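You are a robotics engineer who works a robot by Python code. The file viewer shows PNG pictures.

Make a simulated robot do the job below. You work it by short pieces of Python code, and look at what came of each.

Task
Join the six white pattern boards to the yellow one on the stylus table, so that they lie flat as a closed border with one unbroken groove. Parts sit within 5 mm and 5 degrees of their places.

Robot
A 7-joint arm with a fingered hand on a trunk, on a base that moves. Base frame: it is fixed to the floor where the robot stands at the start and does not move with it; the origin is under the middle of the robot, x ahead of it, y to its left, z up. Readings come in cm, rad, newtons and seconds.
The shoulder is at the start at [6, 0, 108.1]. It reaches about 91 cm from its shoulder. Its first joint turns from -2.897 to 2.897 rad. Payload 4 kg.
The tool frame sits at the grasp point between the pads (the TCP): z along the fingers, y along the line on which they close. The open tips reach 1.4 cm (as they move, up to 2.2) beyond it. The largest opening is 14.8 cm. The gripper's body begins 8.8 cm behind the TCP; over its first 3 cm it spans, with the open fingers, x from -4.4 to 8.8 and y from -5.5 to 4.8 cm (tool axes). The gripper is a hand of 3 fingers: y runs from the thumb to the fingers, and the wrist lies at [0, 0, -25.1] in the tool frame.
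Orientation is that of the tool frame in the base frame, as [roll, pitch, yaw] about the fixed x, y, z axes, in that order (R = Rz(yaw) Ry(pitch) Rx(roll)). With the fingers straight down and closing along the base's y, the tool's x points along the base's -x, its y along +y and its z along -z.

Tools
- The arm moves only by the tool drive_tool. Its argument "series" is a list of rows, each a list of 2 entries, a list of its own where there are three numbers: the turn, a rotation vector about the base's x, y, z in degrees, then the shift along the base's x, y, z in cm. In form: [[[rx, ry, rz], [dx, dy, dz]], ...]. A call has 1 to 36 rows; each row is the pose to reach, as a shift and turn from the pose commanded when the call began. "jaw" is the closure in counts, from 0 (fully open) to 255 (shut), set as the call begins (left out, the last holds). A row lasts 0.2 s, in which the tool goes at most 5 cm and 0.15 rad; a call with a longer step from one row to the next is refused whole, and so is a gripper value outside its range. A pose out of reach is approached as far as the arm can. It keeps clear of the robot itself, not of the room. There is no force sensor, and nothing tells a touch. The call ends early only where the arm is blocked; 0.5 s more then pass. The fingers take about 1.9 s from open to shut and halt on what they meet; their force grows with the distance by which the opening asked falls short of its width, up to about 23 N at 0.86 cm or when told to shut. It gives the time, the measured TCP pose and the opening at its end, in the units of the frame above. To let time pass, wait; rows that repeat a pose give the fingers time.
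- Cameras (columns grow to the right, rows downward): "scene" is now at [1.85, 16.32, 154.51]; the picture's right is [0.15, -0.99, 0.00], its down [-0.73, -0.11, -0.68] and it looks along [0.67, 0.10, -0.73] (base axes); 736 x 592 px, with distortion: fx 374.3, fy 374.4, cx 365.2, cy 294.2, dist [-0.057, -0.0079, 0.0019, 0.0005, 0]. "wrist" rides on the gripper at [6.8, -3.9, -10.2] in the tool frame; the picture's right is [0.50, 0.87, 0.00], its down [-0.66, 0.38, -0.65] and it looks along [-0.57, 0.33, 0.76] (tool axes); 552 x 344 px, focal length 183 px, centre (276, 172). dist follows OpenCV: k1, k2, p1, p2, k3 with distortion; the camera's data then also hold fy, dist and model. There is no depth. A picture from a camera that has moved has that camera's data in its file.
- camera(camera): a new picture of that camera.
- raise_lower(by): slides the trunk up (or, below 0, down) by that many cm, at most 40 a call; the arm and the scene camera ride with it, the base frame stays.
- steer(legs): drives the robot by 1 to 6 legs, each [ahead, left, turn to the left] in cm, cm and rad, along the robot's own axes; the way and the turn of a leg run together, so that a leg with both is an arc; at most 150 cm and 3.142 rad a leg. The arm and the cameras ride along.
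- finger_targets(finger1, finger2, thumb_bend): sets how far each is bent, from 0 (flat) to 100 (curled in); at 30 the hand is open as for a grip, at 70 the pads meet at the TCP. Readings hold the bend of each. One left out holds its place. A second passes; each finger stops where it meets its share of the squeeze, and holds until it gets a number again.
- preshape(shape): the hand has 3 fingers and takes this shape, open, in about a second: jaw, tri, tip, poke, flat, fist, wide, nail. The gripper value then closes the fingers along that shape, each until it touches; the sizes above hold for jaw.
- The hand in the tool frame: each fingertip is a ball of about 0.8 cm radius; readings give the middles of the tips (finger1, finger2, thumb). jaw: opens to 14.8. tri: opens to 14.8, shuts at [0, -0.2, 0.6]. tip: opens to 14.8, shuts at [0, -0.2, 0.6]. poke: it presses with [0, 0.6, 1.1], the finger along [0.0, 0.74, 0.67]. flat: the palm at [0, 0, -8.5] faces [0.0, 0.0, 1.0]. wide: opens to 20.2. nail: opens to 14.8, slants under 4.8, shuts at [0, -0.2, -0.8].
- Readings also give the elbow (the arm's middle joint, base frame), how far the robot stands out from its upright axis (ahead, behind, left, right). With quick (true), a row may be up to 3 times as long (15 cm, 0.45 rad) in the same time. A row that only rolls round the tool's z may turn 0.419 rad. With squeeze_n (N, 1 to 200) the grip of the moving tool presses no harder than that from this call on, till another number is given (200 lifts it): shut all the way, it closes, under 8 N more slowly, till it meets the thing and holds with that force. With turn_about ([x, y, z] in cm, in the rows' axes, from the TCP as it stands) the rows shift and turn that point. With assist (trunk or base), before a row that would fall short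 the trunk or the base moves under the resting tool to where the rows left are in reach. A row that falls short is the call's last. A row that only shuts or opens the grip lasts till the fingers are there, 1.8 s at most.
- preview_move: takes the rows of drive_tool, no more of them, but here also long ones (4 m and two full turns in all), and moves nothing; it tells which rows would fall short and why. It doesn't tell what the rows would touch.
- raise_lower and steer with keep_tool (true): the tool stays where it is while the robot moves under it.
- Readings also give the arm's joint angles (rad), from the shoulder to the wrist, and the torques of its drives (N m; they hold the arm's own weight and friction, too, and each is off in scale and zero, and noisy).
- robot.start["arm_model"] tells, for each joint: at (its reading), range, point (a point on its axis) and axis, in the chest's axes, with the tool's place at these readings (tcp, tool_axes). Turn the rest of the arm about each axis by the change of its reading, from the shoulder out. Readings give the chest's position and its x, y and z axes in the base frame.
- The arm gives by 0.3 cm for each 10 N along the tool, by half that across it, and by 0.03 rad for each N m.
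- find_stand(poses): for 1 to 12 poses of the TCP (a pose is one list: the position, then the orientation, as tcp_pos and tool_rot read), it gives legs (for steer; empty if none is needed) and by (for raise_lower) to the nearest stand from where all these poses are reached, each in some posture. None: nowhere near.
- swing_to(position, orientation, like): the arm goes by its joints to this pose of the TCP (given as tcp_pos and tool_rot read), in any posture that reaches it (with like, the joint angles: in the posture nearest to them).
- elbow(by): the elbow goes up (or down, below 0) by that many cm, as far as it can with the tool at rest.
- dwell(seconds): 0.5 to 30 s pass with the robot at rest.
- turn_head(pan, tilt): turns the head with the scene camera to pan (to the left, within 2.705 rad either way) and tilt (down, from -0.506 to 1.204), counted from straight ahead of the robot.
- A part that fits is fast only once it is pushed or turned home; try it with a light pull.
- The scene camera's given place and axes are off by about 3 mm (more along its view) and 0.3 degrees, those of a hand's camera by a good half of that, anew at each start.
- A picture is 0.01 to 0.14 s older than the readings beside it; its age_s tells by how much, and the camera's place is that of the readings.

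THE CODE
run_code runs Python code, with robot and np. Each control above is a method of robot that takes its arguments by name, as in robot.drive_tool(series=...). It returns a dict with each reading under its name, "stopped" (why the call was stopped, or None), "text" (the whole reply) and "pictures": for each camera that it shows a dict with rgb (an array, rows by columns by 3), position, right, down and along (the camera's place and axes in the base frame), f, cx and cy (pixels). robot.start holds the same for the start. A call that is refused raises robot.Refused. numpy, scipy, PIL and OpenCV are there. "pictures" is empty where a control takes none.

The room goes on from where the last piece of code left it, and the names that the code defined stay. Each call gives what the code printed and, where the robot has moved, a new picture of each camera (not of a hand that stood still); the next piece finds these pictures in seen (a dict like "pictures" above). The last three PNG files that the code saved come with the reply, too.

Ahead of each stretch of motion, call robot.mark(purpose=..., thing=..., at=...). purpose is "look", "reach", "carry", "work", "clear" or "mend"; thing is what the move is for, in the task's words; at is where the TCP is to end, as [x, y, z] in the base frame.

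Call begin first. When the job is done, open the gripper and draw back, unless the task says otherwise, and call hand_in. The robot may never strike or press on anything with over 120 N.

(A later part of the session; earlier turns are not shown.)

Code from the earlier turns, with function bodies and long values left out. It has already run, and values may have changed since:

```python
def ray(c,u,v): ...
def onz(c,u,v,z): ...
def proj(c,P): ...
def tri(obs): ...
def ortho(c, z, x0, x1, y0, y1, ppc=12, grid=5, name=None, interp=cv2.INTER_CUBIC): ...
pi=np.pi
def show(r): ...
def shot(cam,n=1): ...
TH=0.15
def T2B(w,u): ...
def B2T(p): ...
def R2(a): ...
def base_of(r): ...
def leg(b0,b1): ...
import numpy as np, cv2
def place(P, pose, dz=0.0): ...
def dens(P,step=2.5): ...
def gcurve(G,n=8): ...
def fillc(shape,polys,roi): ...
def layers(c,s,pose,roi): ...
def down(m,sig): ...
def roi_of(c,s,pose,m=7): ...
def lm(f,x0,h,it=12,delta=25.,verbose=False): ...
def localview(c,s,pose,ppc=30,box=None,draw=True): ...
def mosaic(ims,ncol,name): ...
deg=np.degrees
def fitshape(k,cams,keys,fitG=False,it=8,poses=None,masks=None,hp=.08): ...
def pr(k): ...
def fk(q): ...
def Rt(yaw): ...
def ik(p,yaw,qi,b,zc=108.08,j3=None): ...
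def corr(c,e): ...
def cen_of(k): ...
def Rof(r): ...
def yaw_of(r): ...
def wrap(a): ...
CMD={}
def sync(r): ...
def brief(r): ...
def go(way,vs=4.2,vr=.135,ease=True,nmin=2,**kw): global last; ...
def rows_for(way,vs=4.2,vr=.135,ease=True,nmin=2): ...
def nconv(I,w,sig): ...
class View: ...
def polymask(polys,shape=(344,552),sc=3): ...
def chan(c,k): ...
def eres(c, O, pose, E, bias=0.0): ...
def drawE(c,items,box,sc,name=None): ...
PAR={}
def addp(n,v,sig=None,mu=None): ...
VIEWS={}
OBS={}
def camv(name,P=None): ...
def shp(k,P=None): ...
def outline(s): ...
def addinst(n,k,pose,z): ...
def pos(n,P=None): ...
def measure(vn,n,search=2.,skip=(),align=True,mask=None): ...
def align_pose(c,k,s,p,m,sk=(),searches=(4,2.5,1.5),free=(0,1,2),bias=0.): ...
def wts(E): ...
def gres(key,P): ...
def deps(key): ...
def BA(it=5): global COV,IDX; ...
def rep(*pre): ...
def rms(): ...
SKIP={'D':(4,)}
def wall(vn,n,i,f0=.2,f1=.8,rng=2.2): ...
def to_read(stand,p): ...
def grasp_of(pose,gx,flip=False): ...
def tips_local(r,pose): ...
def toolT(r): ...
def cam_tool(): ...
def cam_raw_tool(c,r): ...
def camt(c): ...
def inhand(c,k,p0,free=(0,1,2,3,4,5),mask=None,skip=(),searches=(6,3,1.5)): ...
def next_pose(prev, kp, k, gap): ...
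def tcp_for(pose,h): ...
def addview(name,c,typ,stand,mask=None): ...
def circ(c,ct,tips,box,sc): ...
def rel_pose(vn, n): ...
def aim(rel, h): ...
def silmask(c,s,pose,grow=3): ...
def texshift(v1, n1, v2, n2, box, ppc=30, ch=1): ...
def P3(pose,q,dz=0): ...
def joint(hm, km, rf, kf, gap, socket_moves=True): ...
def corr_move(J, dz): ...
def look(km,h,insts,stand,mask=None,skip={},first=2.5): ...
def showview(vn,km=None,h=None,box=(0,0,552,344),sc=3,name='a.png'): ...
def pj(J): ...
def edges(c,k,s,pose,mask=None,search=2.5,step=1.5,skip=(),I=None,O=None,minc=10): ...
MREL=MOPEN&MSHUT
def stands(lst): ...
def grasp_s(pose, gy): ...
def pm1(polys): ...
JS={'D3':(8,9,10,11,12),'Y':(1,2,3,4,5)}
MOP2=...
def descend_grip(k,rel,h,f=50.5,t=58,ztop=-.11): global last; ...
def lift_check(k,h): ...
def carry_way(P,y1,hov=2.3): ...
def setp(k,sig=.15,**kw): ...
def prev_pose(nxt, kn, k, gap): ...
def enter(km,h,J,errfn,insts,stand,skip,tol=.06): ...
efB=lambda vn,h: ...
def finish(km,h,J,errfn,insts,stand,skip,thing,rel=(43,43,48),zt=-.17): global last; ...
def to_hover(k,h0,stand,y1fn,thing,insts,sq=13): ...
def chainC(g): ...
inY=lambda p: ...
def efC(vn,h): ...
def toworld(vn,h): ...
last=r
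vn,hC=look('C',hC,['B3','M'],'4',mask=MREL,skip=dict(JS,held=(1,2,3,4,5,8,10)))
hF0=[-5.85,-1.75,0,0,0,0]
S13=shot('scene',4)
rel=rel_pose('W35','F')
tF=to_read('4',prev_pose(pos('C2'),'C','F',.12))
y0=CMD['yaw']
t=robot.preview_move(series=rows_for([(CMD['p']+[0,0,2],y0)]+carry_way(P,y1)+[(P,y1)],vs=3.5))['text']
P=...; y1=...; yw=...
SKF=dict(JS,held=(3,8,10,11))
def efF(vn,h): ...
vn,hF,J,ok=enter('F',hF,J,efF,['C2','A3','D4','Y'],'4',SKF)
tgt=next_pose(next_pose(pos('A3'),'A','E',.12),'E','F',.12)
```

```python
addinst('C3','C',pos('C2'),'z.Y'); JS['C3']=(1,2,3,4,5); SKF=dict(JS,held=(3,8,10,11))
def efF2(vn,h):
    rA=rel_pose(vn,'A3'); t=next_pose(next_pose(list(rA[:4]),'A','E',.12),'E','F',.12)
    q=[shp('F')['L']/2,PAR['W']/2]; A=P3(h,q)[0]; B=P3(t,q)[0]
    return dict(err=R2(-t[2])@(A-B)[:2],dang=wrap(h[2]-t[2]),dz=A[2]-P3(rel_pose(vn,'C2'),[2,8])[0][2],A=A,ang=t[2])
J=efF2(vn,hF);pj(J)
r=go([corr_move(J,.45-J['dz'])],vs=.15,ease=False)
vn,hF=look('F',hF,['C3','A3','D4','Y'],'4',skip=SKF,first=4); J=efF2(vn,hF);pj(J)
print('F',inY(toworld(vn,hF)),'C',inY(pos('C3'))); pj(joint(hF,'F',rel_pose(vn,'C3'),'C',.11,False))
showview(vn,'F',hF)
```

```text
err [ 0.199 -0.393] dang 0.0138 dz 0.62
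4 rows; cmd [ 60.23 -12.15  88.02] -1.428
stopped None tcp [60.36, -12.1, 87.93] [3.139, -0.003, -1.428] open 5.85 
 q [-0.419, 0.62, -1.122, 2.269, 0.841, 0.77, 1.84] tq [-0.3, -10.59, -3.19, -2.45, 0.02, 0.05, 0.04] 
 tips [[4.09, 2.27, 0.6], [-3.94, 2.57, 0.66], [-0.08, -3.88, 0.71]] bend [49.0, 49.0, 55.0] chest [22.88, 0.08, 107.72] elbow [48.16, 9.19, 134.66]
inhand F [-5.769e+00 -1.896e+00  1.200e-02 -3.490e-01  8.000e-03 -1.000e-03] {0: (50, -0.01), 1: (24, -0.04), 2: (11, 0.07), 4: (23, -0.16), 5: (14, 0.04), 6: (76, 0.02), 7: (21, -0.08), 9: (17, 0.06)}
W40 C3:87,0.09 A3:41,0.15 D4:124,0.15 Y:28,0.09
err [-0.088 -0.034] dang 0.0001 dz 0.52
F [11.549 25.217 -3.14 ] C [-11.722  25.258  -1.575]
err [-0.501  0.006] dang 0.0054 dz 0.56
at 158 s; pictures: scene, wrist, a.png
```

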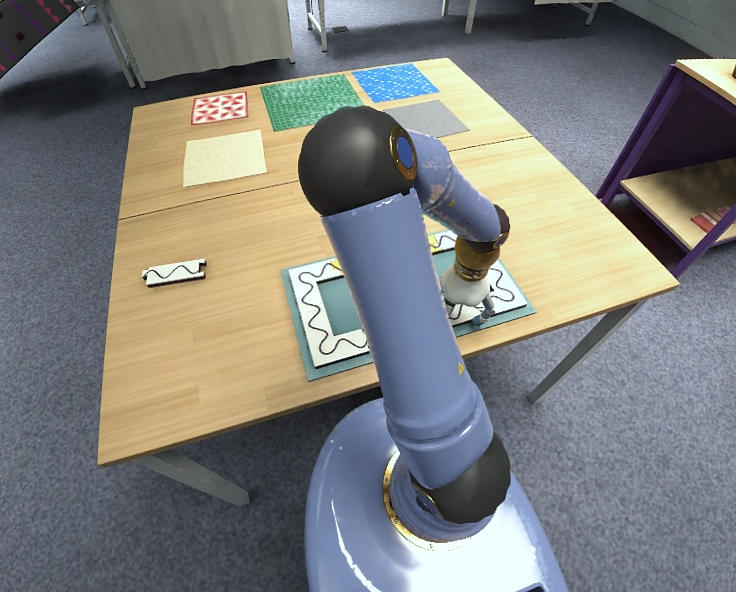

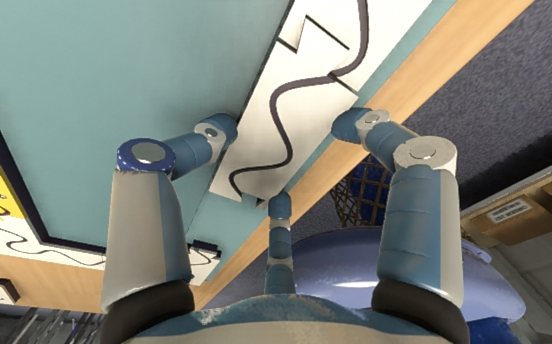

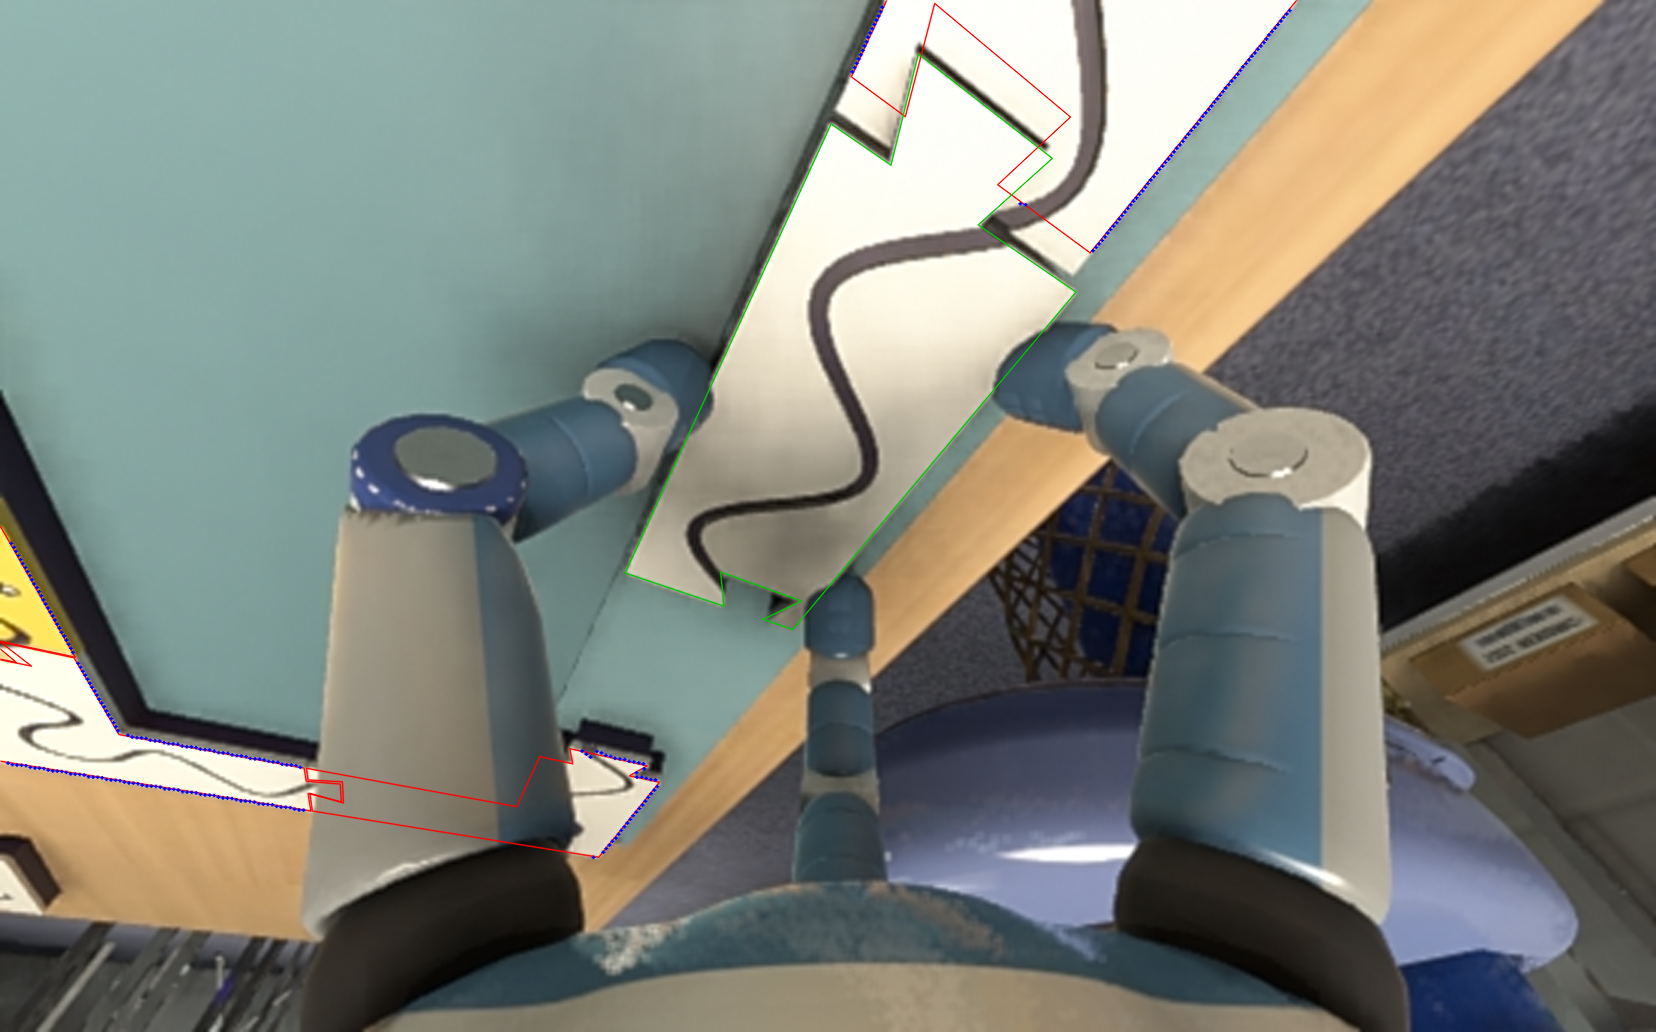

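```python
OBS.pop((vn,'C3'),None); BA(2); J=efF2(vn,hF);pj(J)
J['err']=J['err']*.8
r=go([corr_move(J,-J['dz']+.04)],vs=.25,ease=False)
vn,hF=look('F',hF,['A3','D4','Y'],'4',skip=SKF); J=efF2(vn,hF);pj(J)
robot.mark(purpose='clear',thing='short straight white board',at=(CMD['p']+[0,0,3]).tolist())
r=robot.finger_targets(finger1=43,finger2=43,thumb_bend=48); brief(r); last=r
vn,hF=look('F',hF,['A3','D4','Y'],'4',mask=MREL,skip=dict(JS,held=(1,2,3,4,5,8,10))); J=efF2(vn,hF);pj(J)
print('F',inY(toworld(vn,hF)))
showview(vn,'F',hF)
```

```text
err [-0.082 -0.036] dang 0.0001 dz 0.53
2 rows; cmd [ 60.26 -12.21  87.53] -1.428
stopped None tcp [60.35, -11.93, 87.48] [3.138, -0.002, -1.429] open 5.85 
 q [-0.403, 0.628, -1.103, 2.269, 0.857, 0.763, 1.827] tq [0.43, -10.22, -2.94, -1.45, 0.0, -0.05, -0.03] 
 tips [[4.09, 2.27, 0.6], [-3.94, 2.57, 0.66], [-0.08, -3.88, 0.71]] bend [49.0, 49.0, 55.0] chest [22.88, 0.08, 107.73] elbow [48.51, 9.13, 134.53]
inhand F [-5.791e+00 -1.902e+00  1.300e-02 -3.840e-01 -4.000e-03 -1.800e-02] {0: (50, 0.05), 1: (23, -0.13), 2: (20, -0.25), 4: (8, -1.19), 5: (14, 0.03), 6: (75, 0.01), 7: (21, 0.05), 9: (17, -0.08)}
W41 A3:39,0.08 D4:125,0.14 Y:23,0.09
err [0.009 0.048] dang 0.0006 dz -0.01
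stopped None tcp [60.33, -11.94, 87.48] [3.138, -0.001, -1.427] open 7.85 
 q [-0.403, 0.628, -1.103, 2.269, 0.857, 0.761, 1.827] tq [0.27, -10.1, -2.97, -1.85, 0.04, 0.0, 0.03] 
 tips [[5.05, 2.93, 0.63], [-4.95, 2.87, 0.57], [-0.05, -4.84, 0.61]] bend [43.0, 43.0, 48.0] chest [22.88, 0.08, 107.72] elbow [48.51, 9.13, 134.53]
inhand F [-5.812e+00 -1.853e+00  1.200e-02 -4.040e-01  3.000e-03  4.000e-03] {0: (47, 0.01), 6: (73, -0.0), 7: (21, 0.0), 9: (17, -0.02), 11: (1, -0.12)}
W42 A3:39,0.12 D4:102,0.13 Y:22,0.11
err [-0.01   0.079] dang 0.0002 dz -0.02
F [11.47  25.111 -3.14 ]
at 160 s; pictures: scene, wrist, a.png
```

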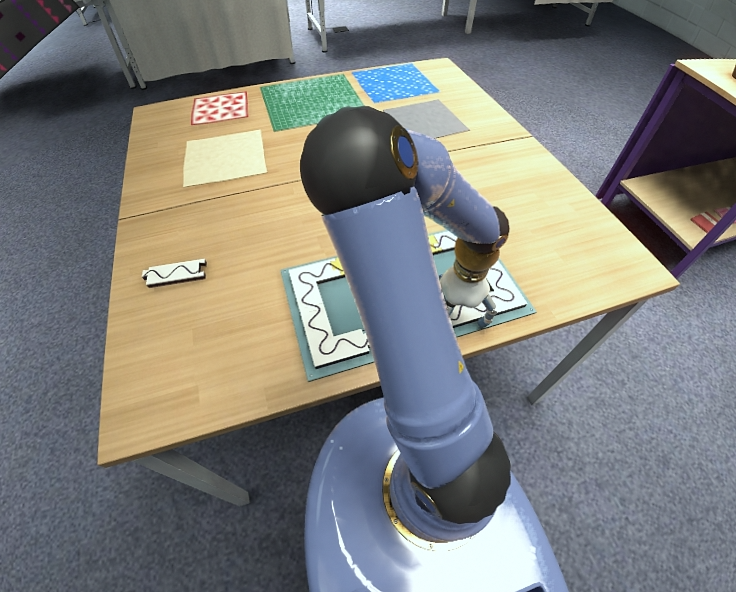

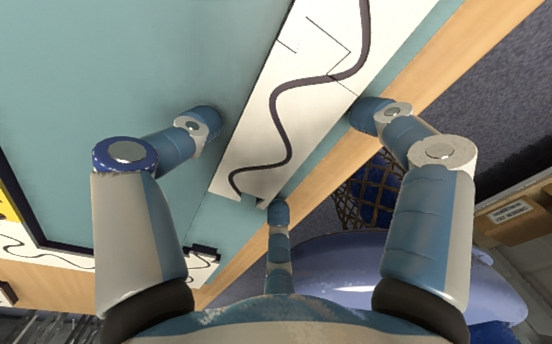

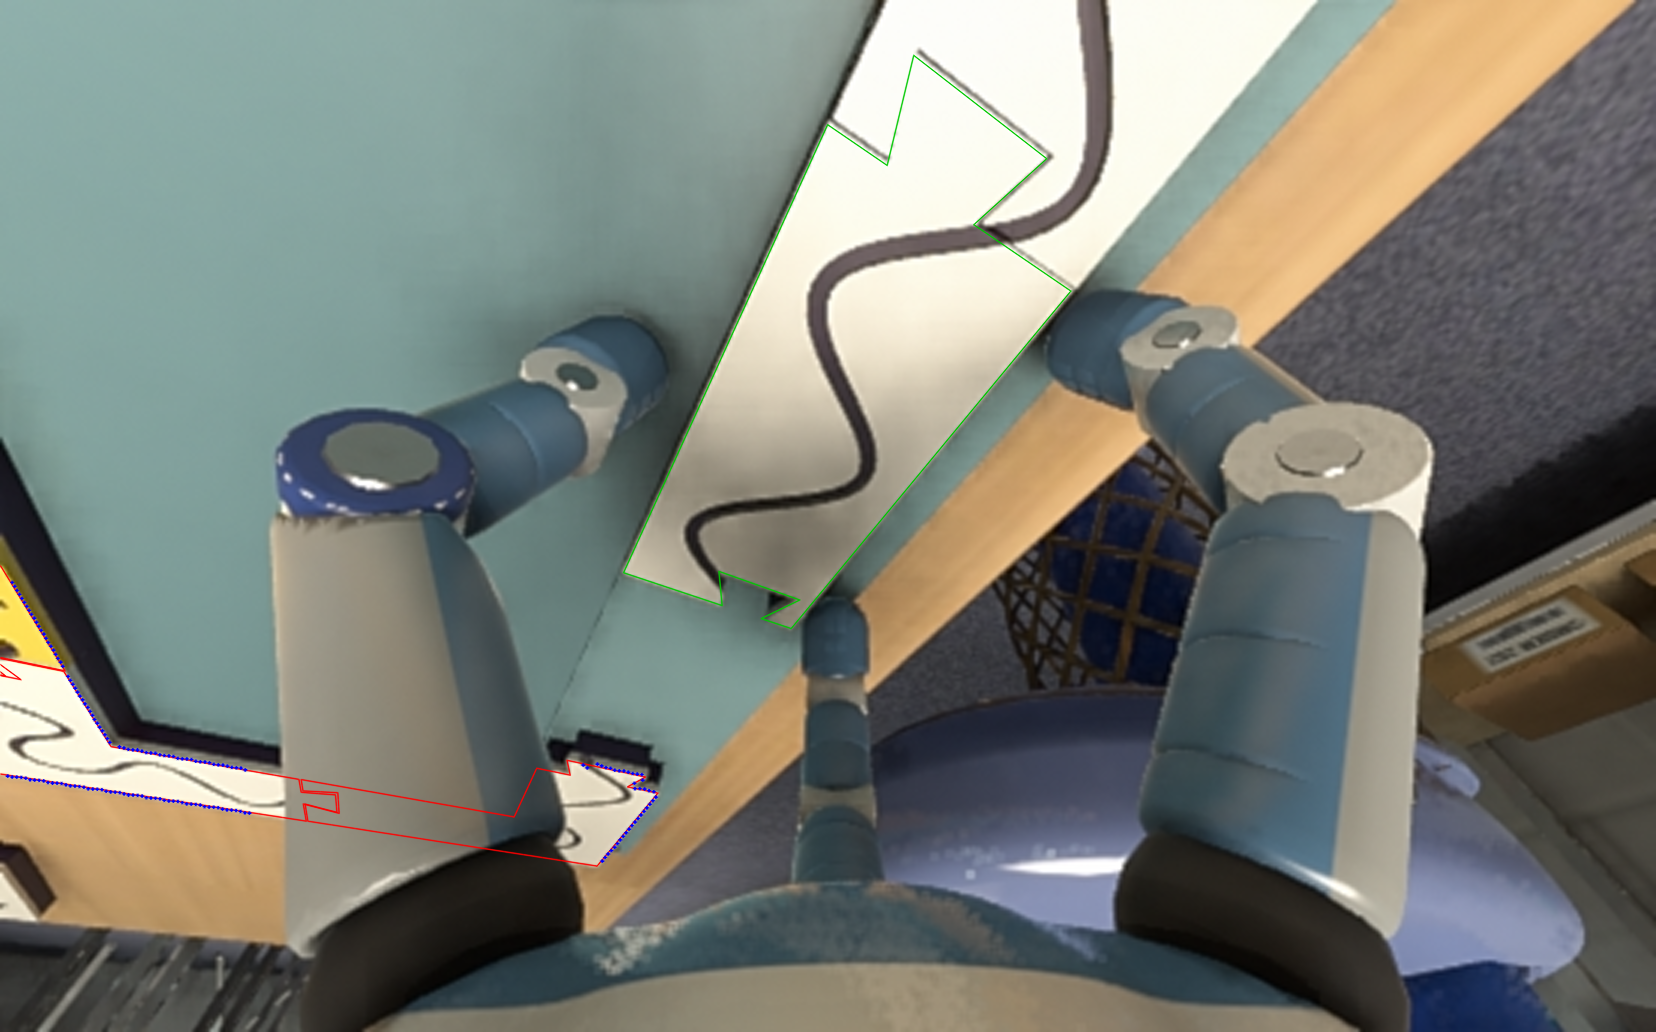

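```python
addinst('F2','F',toworld(vn,hF),'z.Y'); JS['F2']=(1,2,3,4,5)
VIEWS[vn]['mask']=MREL; measure(vn,'F2',1.5,skip=JS['F2'])
y0=CMD['yaw']; ul=np.r_[T2B(0,1),0]
r=go([(CMD['p']+[0,0,2.6],y0),(CMD['p']+10.5*ul+[0,0,5],y0)],vs=2.)
vn,_=look(None,None,['F2','A3','D4','Y'],'4',mask=MREL,skip=JS)
showview(vn); Yp=np.array(pos('Y'))
def gaprep():
    a=P3(pos('A3'),[shp('A')['L'],2.6])[0][:2]; f=P3(pos('F2'),[0,2.6])[0][:2]
    d=R2(-pos('A3')[2])@(f-a); print('gap - E',(d[0]-shp('E')['L']).round(3),'side',d[1].round(3),'angle',round(wrap(pos('F2')[2]-pos('A3')[2]),4))
gaprep()
hE0=[-6.6,-1.75,0,0,0,0]; P,yw=tcp_for(pos('E'),hE0); print(B2T(P))
robot.mark(purpose='reach',thing='long straight white board',at=[*P[:2],86.7])
last=robot.steer(legs=stands([(23.6,20,0)])); brief(last); b=base_of(last); print(B2T(b),deg(b[2]-TH)); sync(last)
```

```text
8 rows; cmd [58.7  -1.83 92.53] -1.428
stopped None tcp [58.69, -1.9, 92.51] [-3.141, 0.002, -1.43] open 7.8 
 q [-1.014, 0.492, -1.433, 2.377, 0.696, 0.822, 2.217] tq [0.76, -6.93, -2.05, -2.91, 0.07, 0.13, -0.01] 
 tips [[4.93, 2.86, 0.58], [-4.95, 2.87, 0.57], [-0.05, -4.84, 0.61]] bend [43.0, 43.0, 48.0] chest [22.88, 0.08, 107.72] elbow [38.72, 14.26, 137.57]
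W43 F2:175,0.09 A3:121,0.12 D4:94,0.12 Y:75,0.15
gap - E 0.196 side 0.086 angle 0.0007
[90.39758792 34.75172758]
stopped None tcp [56.18, 21.94, 92.41] [-3.139, 0.001, -1.412] open 7.8 
 q [-1.014, 0.492, -1.433, 2.375, 0.696, 0.822, 2.217] tq [0.62, -6.98, -2.44, -2.46, 0.04, 0.0, 0.01] 
 tips [[4.93, 2.86, 0.58], [-4.95, 2.87, 0.57], [-0.05, -4.84, 0.61]] bend [43.0, 43.0, 48.0] chest [20.3, 23.48, 108.06] elbow [35.55, 37.52, 137.28]
[23.58086023 20.18275082] 0.07861512573101005
at 164 s; pictures: scene, wrist, a.png
```

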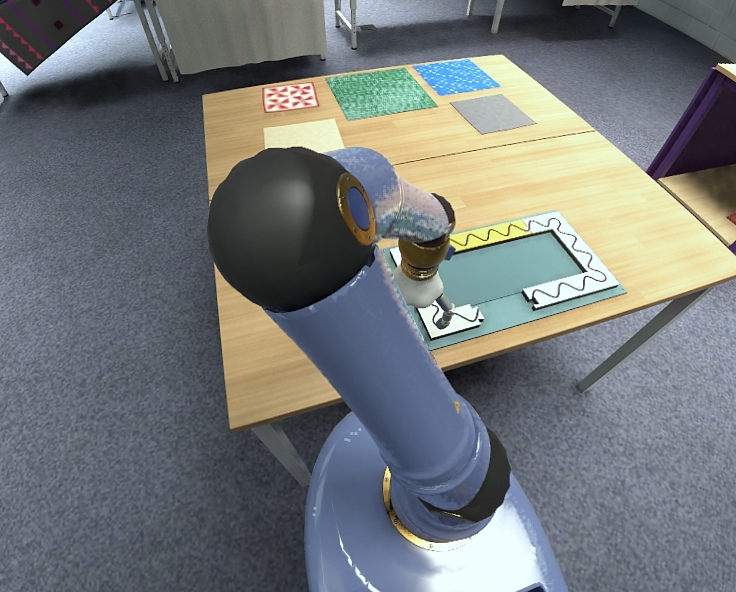

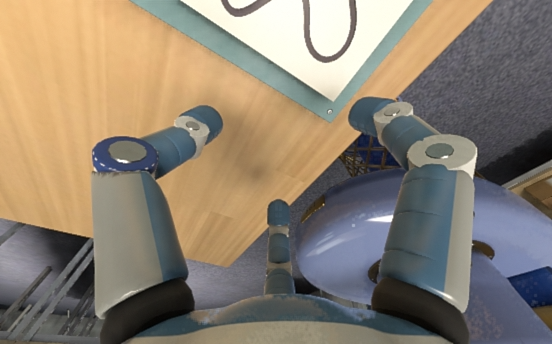

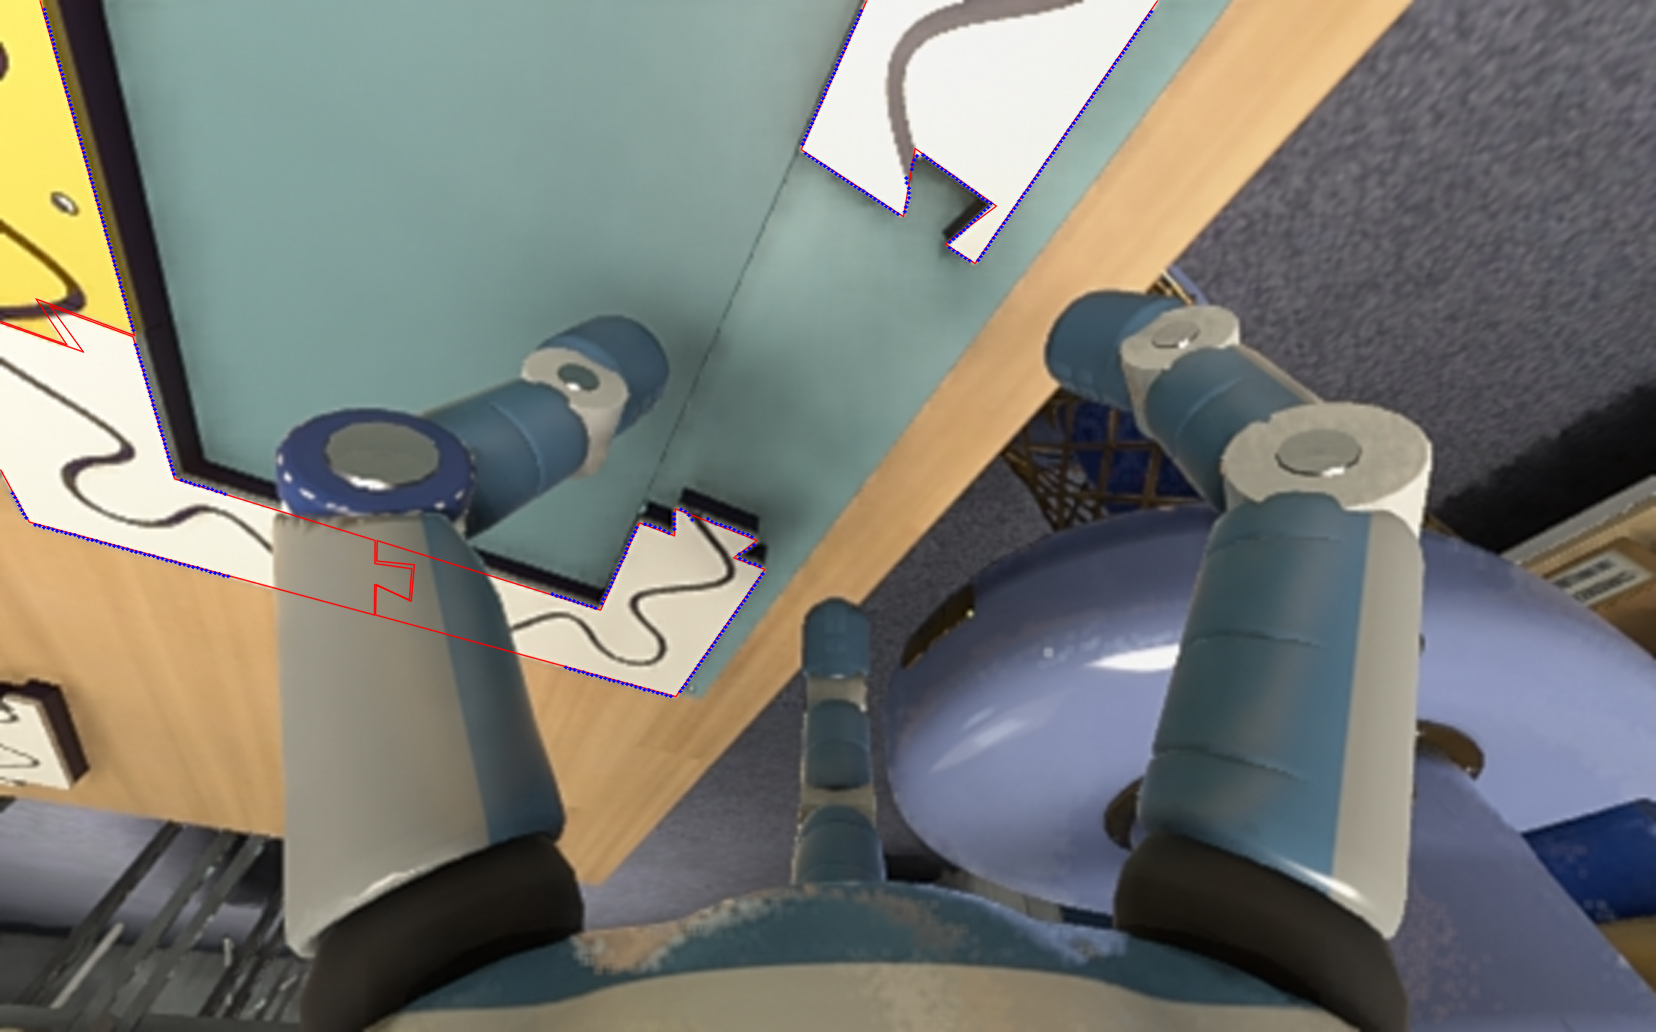

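```python
for i in range(3): addp('s.5.%d'%i,0,(.15 if i<2 else .0015))
P,yw=tcp_for(to_read('5',pos('E')),hE0); y0=CMD['yaw']; y1=y0+(yw-y0)%(2*pi)
way=[([P[0]-3,P[1]-2,92.6],y1-.2),([*P[:2],90.5],y1)]
t=robot.preview_move(series=rows_for(way+[([*P[:2],86.6],y1)],vr=.145))['text'];print(t)
if 'every row' in t:
    r=go(way,vr=.145,jaw=72,squeeze_n=12)
    vn,_=look(None,None,['E','A3','D4','Y'],'5',mask=MOP2,first=3.5,skip=JS)
    rep('E.','A.','F.'); showview(vn); rel=rel_pose(vn,'E'); print(rel.round(3)); gaprep()
    S14=shot('scene',4)
```

```text
every row is in reach
fingertips at the last pose, as now bent (base frame): [[86.9, 52.9, 86.0], [87.2, 42.9, 86.0], [79.3, 47.7, 86.0]]
22 rows; cmd [84.19 47.87 90.5 ] 1.605
stopped None tcp [84.1, 47.88, 90.61] [-3.141, 0.0, 1.605] open 10.53 
 q [-0.393, 1.054, -0.396, 0.862, 0.36, 1.278, 0.201] tq [-0.23, -20.97, -0.97, -4.46, 0.09, 0.06, -0.01] 
 tips [[5.29, 3.08, 0.6], [-5.32, 3.08, 0.59], [0.04, -6.07, 0.55]] bend [41.0, 41.0, 42.0] chest [20.2, 23.29, 108.01] elbow [53.34, 39.22, 121.76]
W44 E:322,0.12 A3:119,0.17 D4:8,0.40
E. L=13.231(0.016) tc=1.393(0.010) tn=0.865(0.027) tt=1.681(0.022) tl=1.333(0.006) sc=2.604(0.011) sn=2.643(0.039) st=3.469(0.039) sl=1.334(0.012)
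A. L=11.048(0.012) Ls=13.779(0.018) tc=2.595(0.009) tn=2.452(0.026) tt=3.293(0.025) tl=1.330(0.007) sc=3.094(0.013) sn=1.600(0.060) st=2.596(0.050) sl=1.327(0.016)
F. L=11.624(0.013) tc=3.192(0.007) tn=1.786(0.016) tt=2.608(0.017) tl=1.333(0.006) sc=1.635(0.006) sn=1.315(0.021) st=2.462(0.026) sl=1.324(0.005)
[-6.521e+00 -1.698e+00  2.000e-03 -4.045e+00 -1.000e-03  1.000e-03]
gap - E 0.199 side 0.087 angle 0.0008
at 169 s; pictures: scene, wrist, a.png
```

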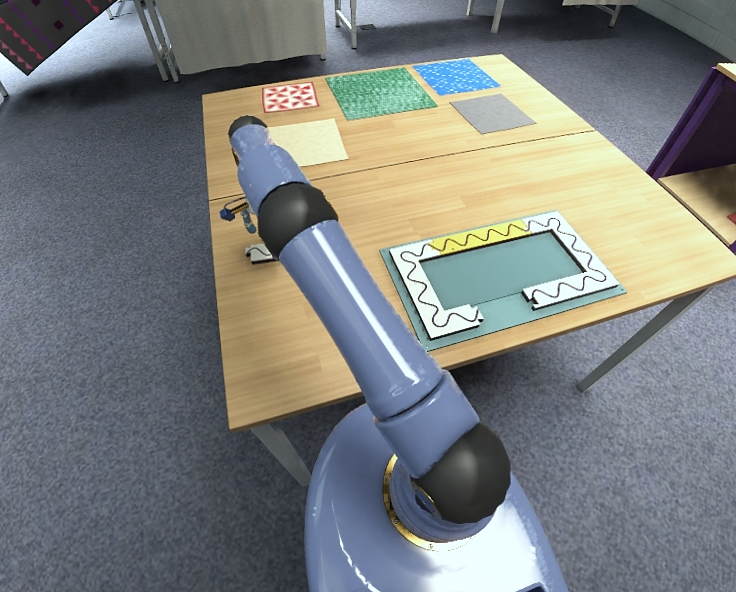

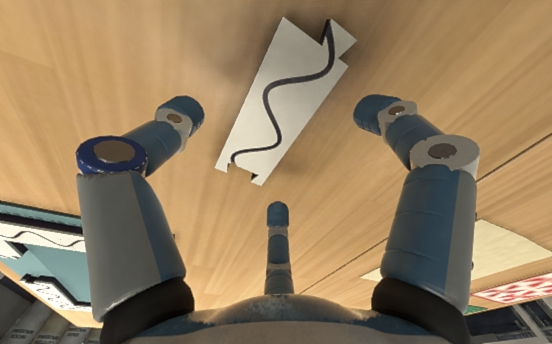

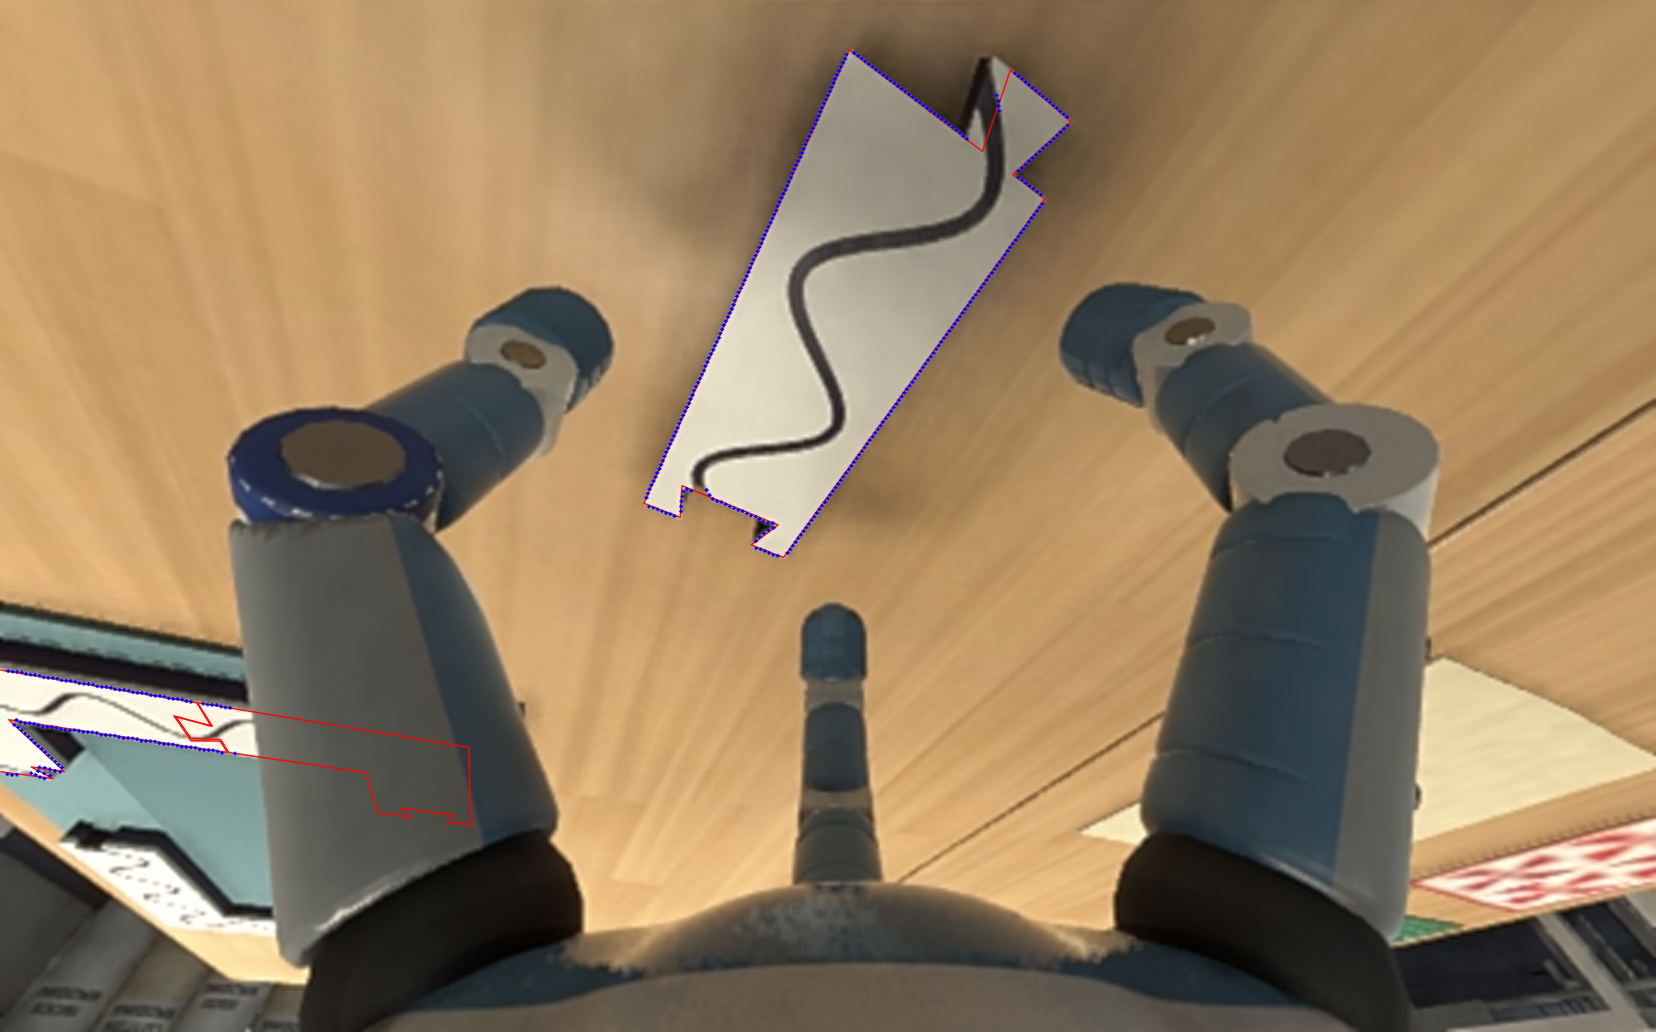

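```python
SKIP['E']=(4,); setp('E',.05,tc=1.62,tn=1.32,tt=2.14)
for v,n in list(OBS):
    if n=='E': measure(v,n,1.5)
addview('S14',S14,'S','5',pm1([[(215,110),(280,110),(345,200),(440,370),(520,430),(575,592),(300,592),(305,480),(370,405),(270,270),(215,230)]]))
for n in('A3','D4','Y','F2'): measure('S14',n,1.5,skip=JS.get(n,()))
BA(3); gaprep(); rel=rel_pose(vn,'E')
hE=descend_grip('E',rel,[-6.8,-1.75,0],ztop=-.2)
def tE_of(rA,rF):
    a=P3(rA,[shp('A')['L'],PAR['W']/2])[0]; f=P3(rF,[0,PAR['W']/2])[0]; ph=np.arctan2(*(f-a)[1::-1]); m=(a+f)/2
    return [*(m[:2]-R2(ph)@[shp('E')['L']/2,PAR['W']/2]),ph,m[2]]
tE=to_read('5',tE_of(pos('A3'),pos('F2'))); P,yw=tcp_for(tE,hE); y0=CMD['yaw']; y1=y0-(y0-yw)%(2*pi)
t=robot.preview_move(series=rows_for([(CMD['p']+[0,0,2],y0)]+carry_way(P,y1)+[(P,y1)],vs=3.5,vr=.145))['text']; print(t,P,y0,y1)
def efE(vn,h):
    rA,rF=rel_pose(vn,'A3'),rel_pose(vn,'F2'); t=tE_of(rA,rF); q=[shp('E')['L']/2,PAR['W']/2]; A=P3(h,q)[0]; B=P3(t,q)[0]
    a=joint(h,'E',rA,'A',0); f=joint(h,'E',rF,'F',0,False); print('  at A',a['err'].round(3),round(a['dz'],2),' at F',f['err'].round(3),round(f['dz'],2))
    A[:2]+=R2(h[2])@np.array(h[4:6])*.65
    return dict(err=R2(-t[2])@(A-B)[:2],dang=wrap(h[2]-t[2]),dz=A[2]-t[3],A=A,ang=t[2])
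if 'every row' in t and last['opening']<6.3:
    robot.mark(purpose='carry',thing='long straight white board into the last gap',at=P.tolist())
    hE,ok=lift_check('E',hE)
    if ok:
        P,yw=tcp_for(tE,hE); y1=y0-(y0-yw)%(2*pi)
        r=go(carry_way(P,y1),vs=3.5,vr=.145)
        SKE=dict(JS,held=(3,7,8,9,10,11))
        vn,hE=look('E',hE,['F2','A3','D4','Y'],'5',skip=SKE,first=3.5)
        J=efE(vn,hE);pj(J); showview(vn,'E',hE)
```

```text
gap - E 0.187 side 0.086 angle 0.0006
5 rows; cmd [84.11 48.14 86.65] 1.607
stopped None tcp [84.21, 47.97, 86.57] [3.139, -0.002, 1.601] open 10.53 
 q [-0.396, 1.1, -0.38, 0.897, 0.367, 1.197, 0.197] tq [0.26, -21.37, -1.04, -3.8, 0.07, 0.01, -0.03] 
 tips [[5.29, 3.08, 0.6], [-5.32, 3.08, 0.59], [0.04, -6.07, 0.55]] bend [41.0, 41.0, 42.0] chest [20.21, 23.29, 108.01] elbow [53.72, 39.8, 119.95]
stopped None tcp [84.23, 47.98, 86.57] [3.139, -0.002, 1.601] open 5.98 
 q [-0.396, 1.1, -0.38, 0.897, 0.367, 1.196, 0.197] tq [0.22, -21.92, -1.11, -4.42, 0.06, 0.04, 0.01] 
 tips [[4.07, 2.59, 0.66], [-4.04, 2.52, 0.57], [0.01, -3.64, 0.68]] bend [49.0, 49.0, 55.0] chest [20.21, 23.29, 108.01] elbow [53.59, 39.55, 120.28]
inhand E [-6.697e+00 -1.981e+00  1.000e-03 -8.000e-02 -1.000e-03 -0.000e+00] {0: (55, -0.04), 1: (9, 0.07), 2: (21, 0.11), 3: (26, -0.07), 5: (40, 0.05), 6: (101, 0.01), 7: (8, -0.0), 8: (5, -0.07), 9: (23, -0.02), 10: (6, -0.08), 11: (7, 0.03)}
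every row is in reach
fingertips at the last pose, as now bent (base frame): [[56.8, -4.2, 86.6], [55.6, 3.8, 86.6], [62.3, 0.8, 86.5]] [58.71065179  0.23569957 87.21721376] 1.6071039266702178 -1.4118743875218578
3 rows; cmd [84.11 48.14 88.65] 1.607
stopped None tcp [84.11, 47.91, 88.74] [3.139, -0.002, 1.601] open 5.96 
 q [-0.398, 1.068, -0.384, 0.895, 0.358, 1.229, 0.201] tq [0.18, -21.23, -1.27, -4.58, 0.09, 0.11, 0.08] 
 tips [[3.98, 2.58, 0.57], [-4.04, 2.52, 0.57], [0.02, -3.77, 0.63]] bend [49.0, 49.0, 54.0] chest [20.21, 23.29, 108.01] elbow [53.44, 39.3, 121.6]
inhand E [-6.691e+00 -1.930e+00  2.000e-03 -8.400e-02 -1.000e-03 -0.000e+00] {0: (46, -0.05), 1: (8, -0.05), 2: (21, 0.13), 3: (27, -0.06), 5: (40, 0.06), 6: (98, 0.01), 7: (8, 0.01), 8: (5, 0.05), 9: (24, 0.05), 10: (6, -0.09), 11: (7, 0.09)}
22 rows; cmd [58.65  0.23 89.52] -1.413
stopped None tcp [58.49, -0.1, 89.55] [-3.14, -0.002, -1.412] open 5.91 
 q [-0.075, 0.742, -1.126, 2.032, 0.857, 0.941, 1.616] tq [-0.09, -11.91, -4.21, -2.66, 0.09, -0.07, -0.03] 
 tips [[3.98, 2.58, 0.57], [-4.04, 2.52, 0.57], [0.02, -3.77, 0.63]] bend [49.0, 49.0, 54.0] chest [20.2, 23.28, 108.04] elbow [50.21, 26.45, 131.74]
inhand E [-6.665e+00 -1.884e+00  2.000e-03  7.400e-02 -3.000e-03  3.800e-02] {0: (54, -0.02), 1: (9, 0.04), 2: (21, 0.01), 5: (29, -0.02), 6: (100, -0.0)}
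W45 F2:68,0.15 A3:59,0.11 D4:161,0.12
  at A [0.308 0.134] 2.6  at F [0.126 0.144] 2.53
err [0.218 0.138] dang 0.0008 dz 2.56
at 178 s; pictures: scene, wrist, a.png
```

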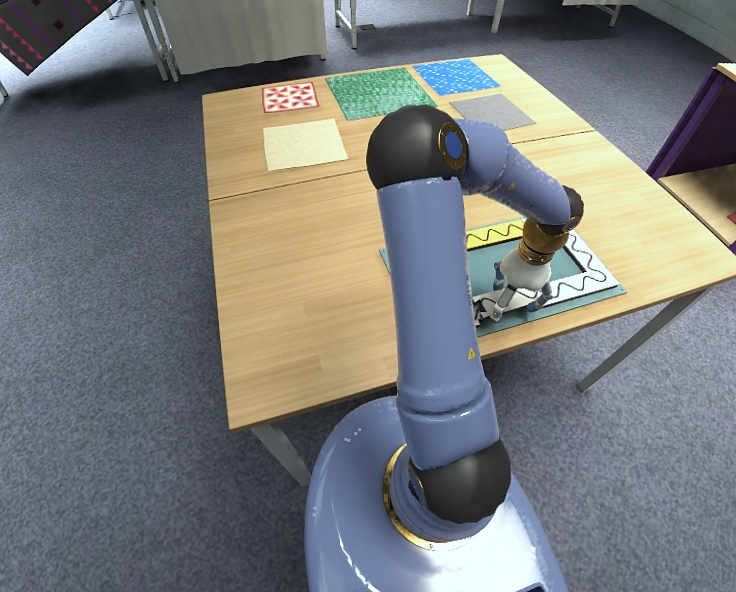

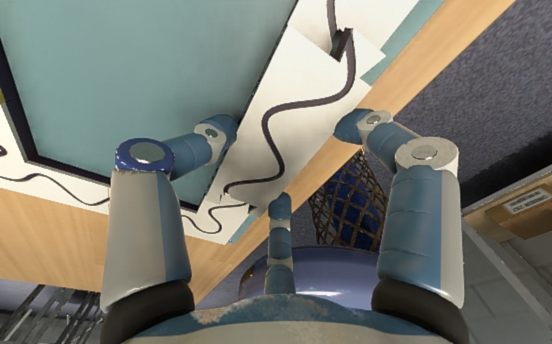

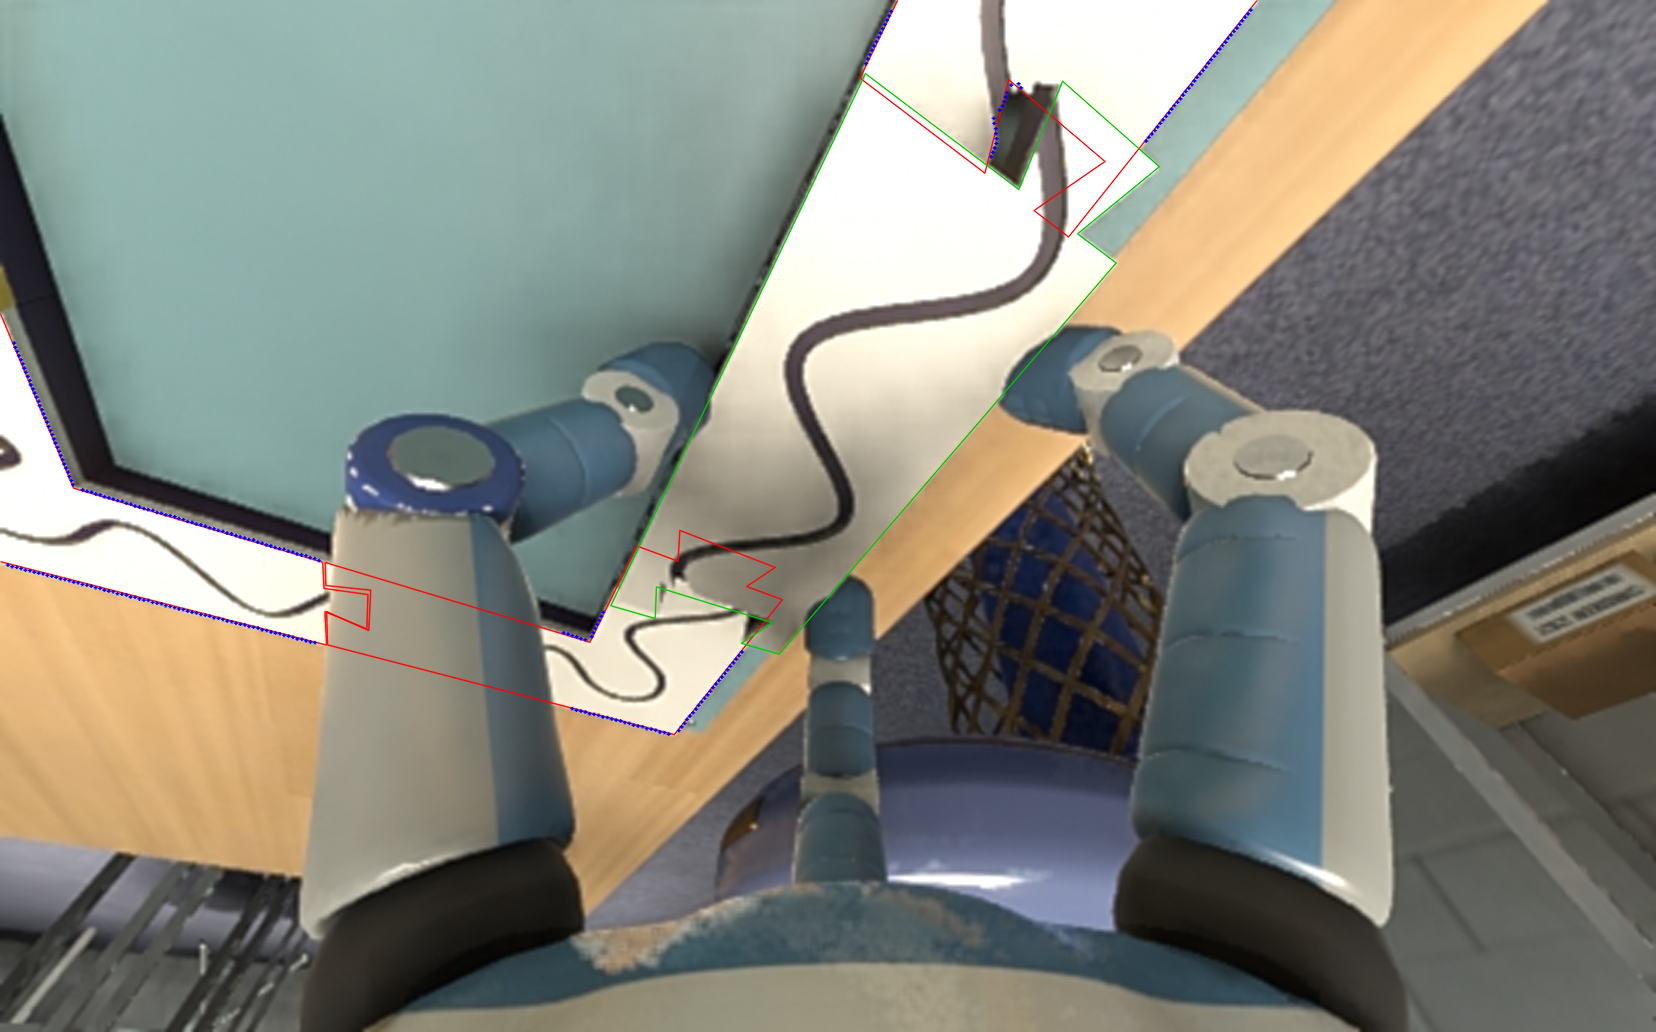

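```python
_inhand=inhand
def inhand(c,k,p0,free=(0,1,2,3,4),mask=None,skip=(),searches=(6,3,1.5)): return _inhand(c,k,p0,free,mask,skip,searches)
c=VIEWS[vn]['c']; hE,E=inhand(c,'E',[-6.69,-1.92,.002,-.09,0,0],skip=SKE['held'],searches=(2,1.5))
def groove_shift(c,h,k='E',ref='W44',boxes=((1.7,6,.5,4.7),(7,12.8,.5,4.7))):
    out=[]
    for box in boxes:
        a=localview(camv(ref),shp(k),pos(k),30,box,draw=False)[...,1].astype(np.float32); b=localview(camt(c),shp(k),h,30,box,draw=False)[...,1].astype(np.float32)
        f=[cv2.GaussianBlur(i,(0,0),2) for i in(a,b)]; f=[i/(cv2.GaussianBlur(cv2.dilate(i,np.ones((25,25),np.uint8)),(0,0),5)+1) for i in f]
        cc,M=cv2.findTransformECC(f[0],f[1],np.eye(2,3,dtype=np.float32),cv2.MOTION_TRANSLATION,(3,100,1e-6),None,1)
        out.append((round(float(M[0,2]/30),3),round(float(-M[1,2]/30),3),round(cc,2)))
    return out
print(groove_shift(c,hE))
J=efE(vn,hE);pj(J); gaprep()
```

```text
inhand E [-6.668e+00 -1.899e+00  2.000e-03 -8.300e-02  0.000e+00  0.000e+00] {0: (53, -0.05), 1: (9, 0.05), 2: (21, 0.1), 5: (29, -0.0), 6: (98, -0.0)}
[(-0.005, -0.004, 0.99), (0.003, -0.015, 0.95)]
  at A [0.307 0.095] 2.44  at F [0.125 0.107] 2.42
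err [0.216 0.1  ] dang 0.0011 dz 2.43
gap - E 0.182 side 0.083 angle 0.0
at 178 s; pictures: none, as the robot has not moved
```

```python
vn,hE,J,ok=enter('E',hE,J,efE,['F2','A3','D4','Y'],'5',SKE,tol=.045); print(ok)
print(groove_shift(VIEWS[vn]['c'],hE))
showview(vn,'E',hE,(150,0,420,260),4)
```

```text
5 rows; cmd [58.52  0.43 88.62] -1.415
stopped None tcp [58.45, 0.18, 88.59] [3.141, -0.002, -1.412] open 5.91 
 q [-0.068, 0.752, -1.105, 2.049, 0.878, 0.916, 1.602] tq [0.29, -12.17, -4.14, -1.9, 0.13, -0.03, 0.03] 
 tips [[3.98, 2.58, 0.57], [-4.04, 2.52, 0.57], [0.02, -3.77, 0.63]] bend [49.0, 49.0, 54.0] chest [20.2, 23.28, 108.04] elbow [50.6, 26.47, 131.78]
inhand E [-6.669e+00 -1.896e+00  1.000e-03 -6.600e-02 -2.000e-03  0.000e+00] {0: (55, -0.01), 1: (9, -0.03), 2: (21, 0.05), 5: (40, 0.02), 6: (93, 0.0)}
W46 F2:72,0.14 A3:71,0.08 D4:133,0.10
  at A [-0.006 -0.034] 1.46  at F [-0.194 -0.024] 1.42
err [-0.1   -0.028] dang 0.0009 dz 1.44
2 rows; cmd [58.56  0.33 88.6 ] -1.415
stopped None tcp [58.46, 0.18, 88.6] [3.141, -0.002, -1.412] open 5.91 
 q [-0.068, 0.752, -1.105, 2.049, 0.878, 0.916, 1.602] tq [0.09, -12.65, -4.14, -2.56, 0.04, 0.04, 0.03] 
 tips [[3.98, 2.58, 0.57], [-4.04, 2.52, 0.57], [0.02, -3.77, 0.63]] bend [49.0, 49.0, 54.0] chest [20.2, 23.27, 108.04] elbow [50.6, 26.47, 131.78]
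inhand E [-6.672e+00 -1.892e+00  1.000e-03 -6.300e-02 -3.000e-03  0.000e+00] {0: (55, -0.02), 1: (9, 0.0), 2: (21, 0.05), 5: (40, 0.01), 6: (95, -0.0)}
W47 F2:70,0.14 A3:71,0.10 D4:133,0.11
  at A [-0.003 -0.024] 1.48  at F [-0.191 -0.02 ] 1.43
err [-0.097 -0.021] dang 0.0004 dz 1.45
2 rows; cmd [58.6   0.24 88.57] -1.416
stopped None tcp [58.67, 0.18, 88.47] [3.141, -0.002, -1.412] open 5.91 
 q [-0.063, 0.754, -1.101, 2.046, 0.88, 0.916, 1.6] tq [0.38, -12.49, -3.89, -2.29, 0.16, 0.0, -0.01] 
 tips [[3.98, 2.58, 0.57], [-4.04, 2.52, 0.57], [0.02, -3.77, 0.63]] bend [49.0, 49.0, 54.0] chest [20.2, 23.27, 108.04] elbow [50.49, 26.2, 131.07]
inhand E [-6.678e+00 -1.896e+00  1.000e-03 -6.500e-02 -3.000e-03  0.000e+00] {0: (54, -0.03), 1: (9, 0.06), 2: (20, 0.06), 5: (40, -0.0), 6: (97, -0.0)}
W48 F2:58,0.08 A3:72,0.10 D4:133,0.12
  at A [0.12  0.003] 1.41  at F [-0.068  0.008] 1.35
err [0.026 0.006] dang 0.0004 dz 1.38
2 rows; cmd [58.59  0.26 87.99] -1.416
stopped None tcp [58.61, 0.19, 88.01] [-3.14, -0.004, -1.412] open 5.91 
 q [-0.054, 0.763, -1.089, 2.046, 0.89, 0.908, 1.593] tq [0.14, -12.62, -3.94, -2.4, 0.11, -0.01, 0.05] 
 tips [[3.98, 2.58, 0.57], [-4.04, 2.52, 0.57], [0.02, -3.77, 0.63]] bend [49.0, 49.0, 54.0] chest [20.2, 23.27, 108.04] elbow [50.89, 26.15, 131.03]
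inhand E [-6.686e+00 -1.910e+00  3.000e-03 -9.900e-02  1.000e-03  0.000e+00] {0: (50, -0.01), 1: (9, 0.0), 2: (15, -0.0), 5: (40, -0.02), 6: (98, -0.0)}
W49 F2:78,0.08 A3:79,0.10 D4:126,0.12
  at A [0.125 0.01 ] 0.86  at F [-0.064  0.035] 0.85
err [0.031 0.023] dang 0.0020 dz 0.86
shift in hand [-0.008 -0.013  0.001 -0.034  0.004  0.   ]
True
[(-0.0, -0.002, 0.99), (0.015, -0.015, 0.94)]
at 181 s; pictures: scene, wrist, a.png
```

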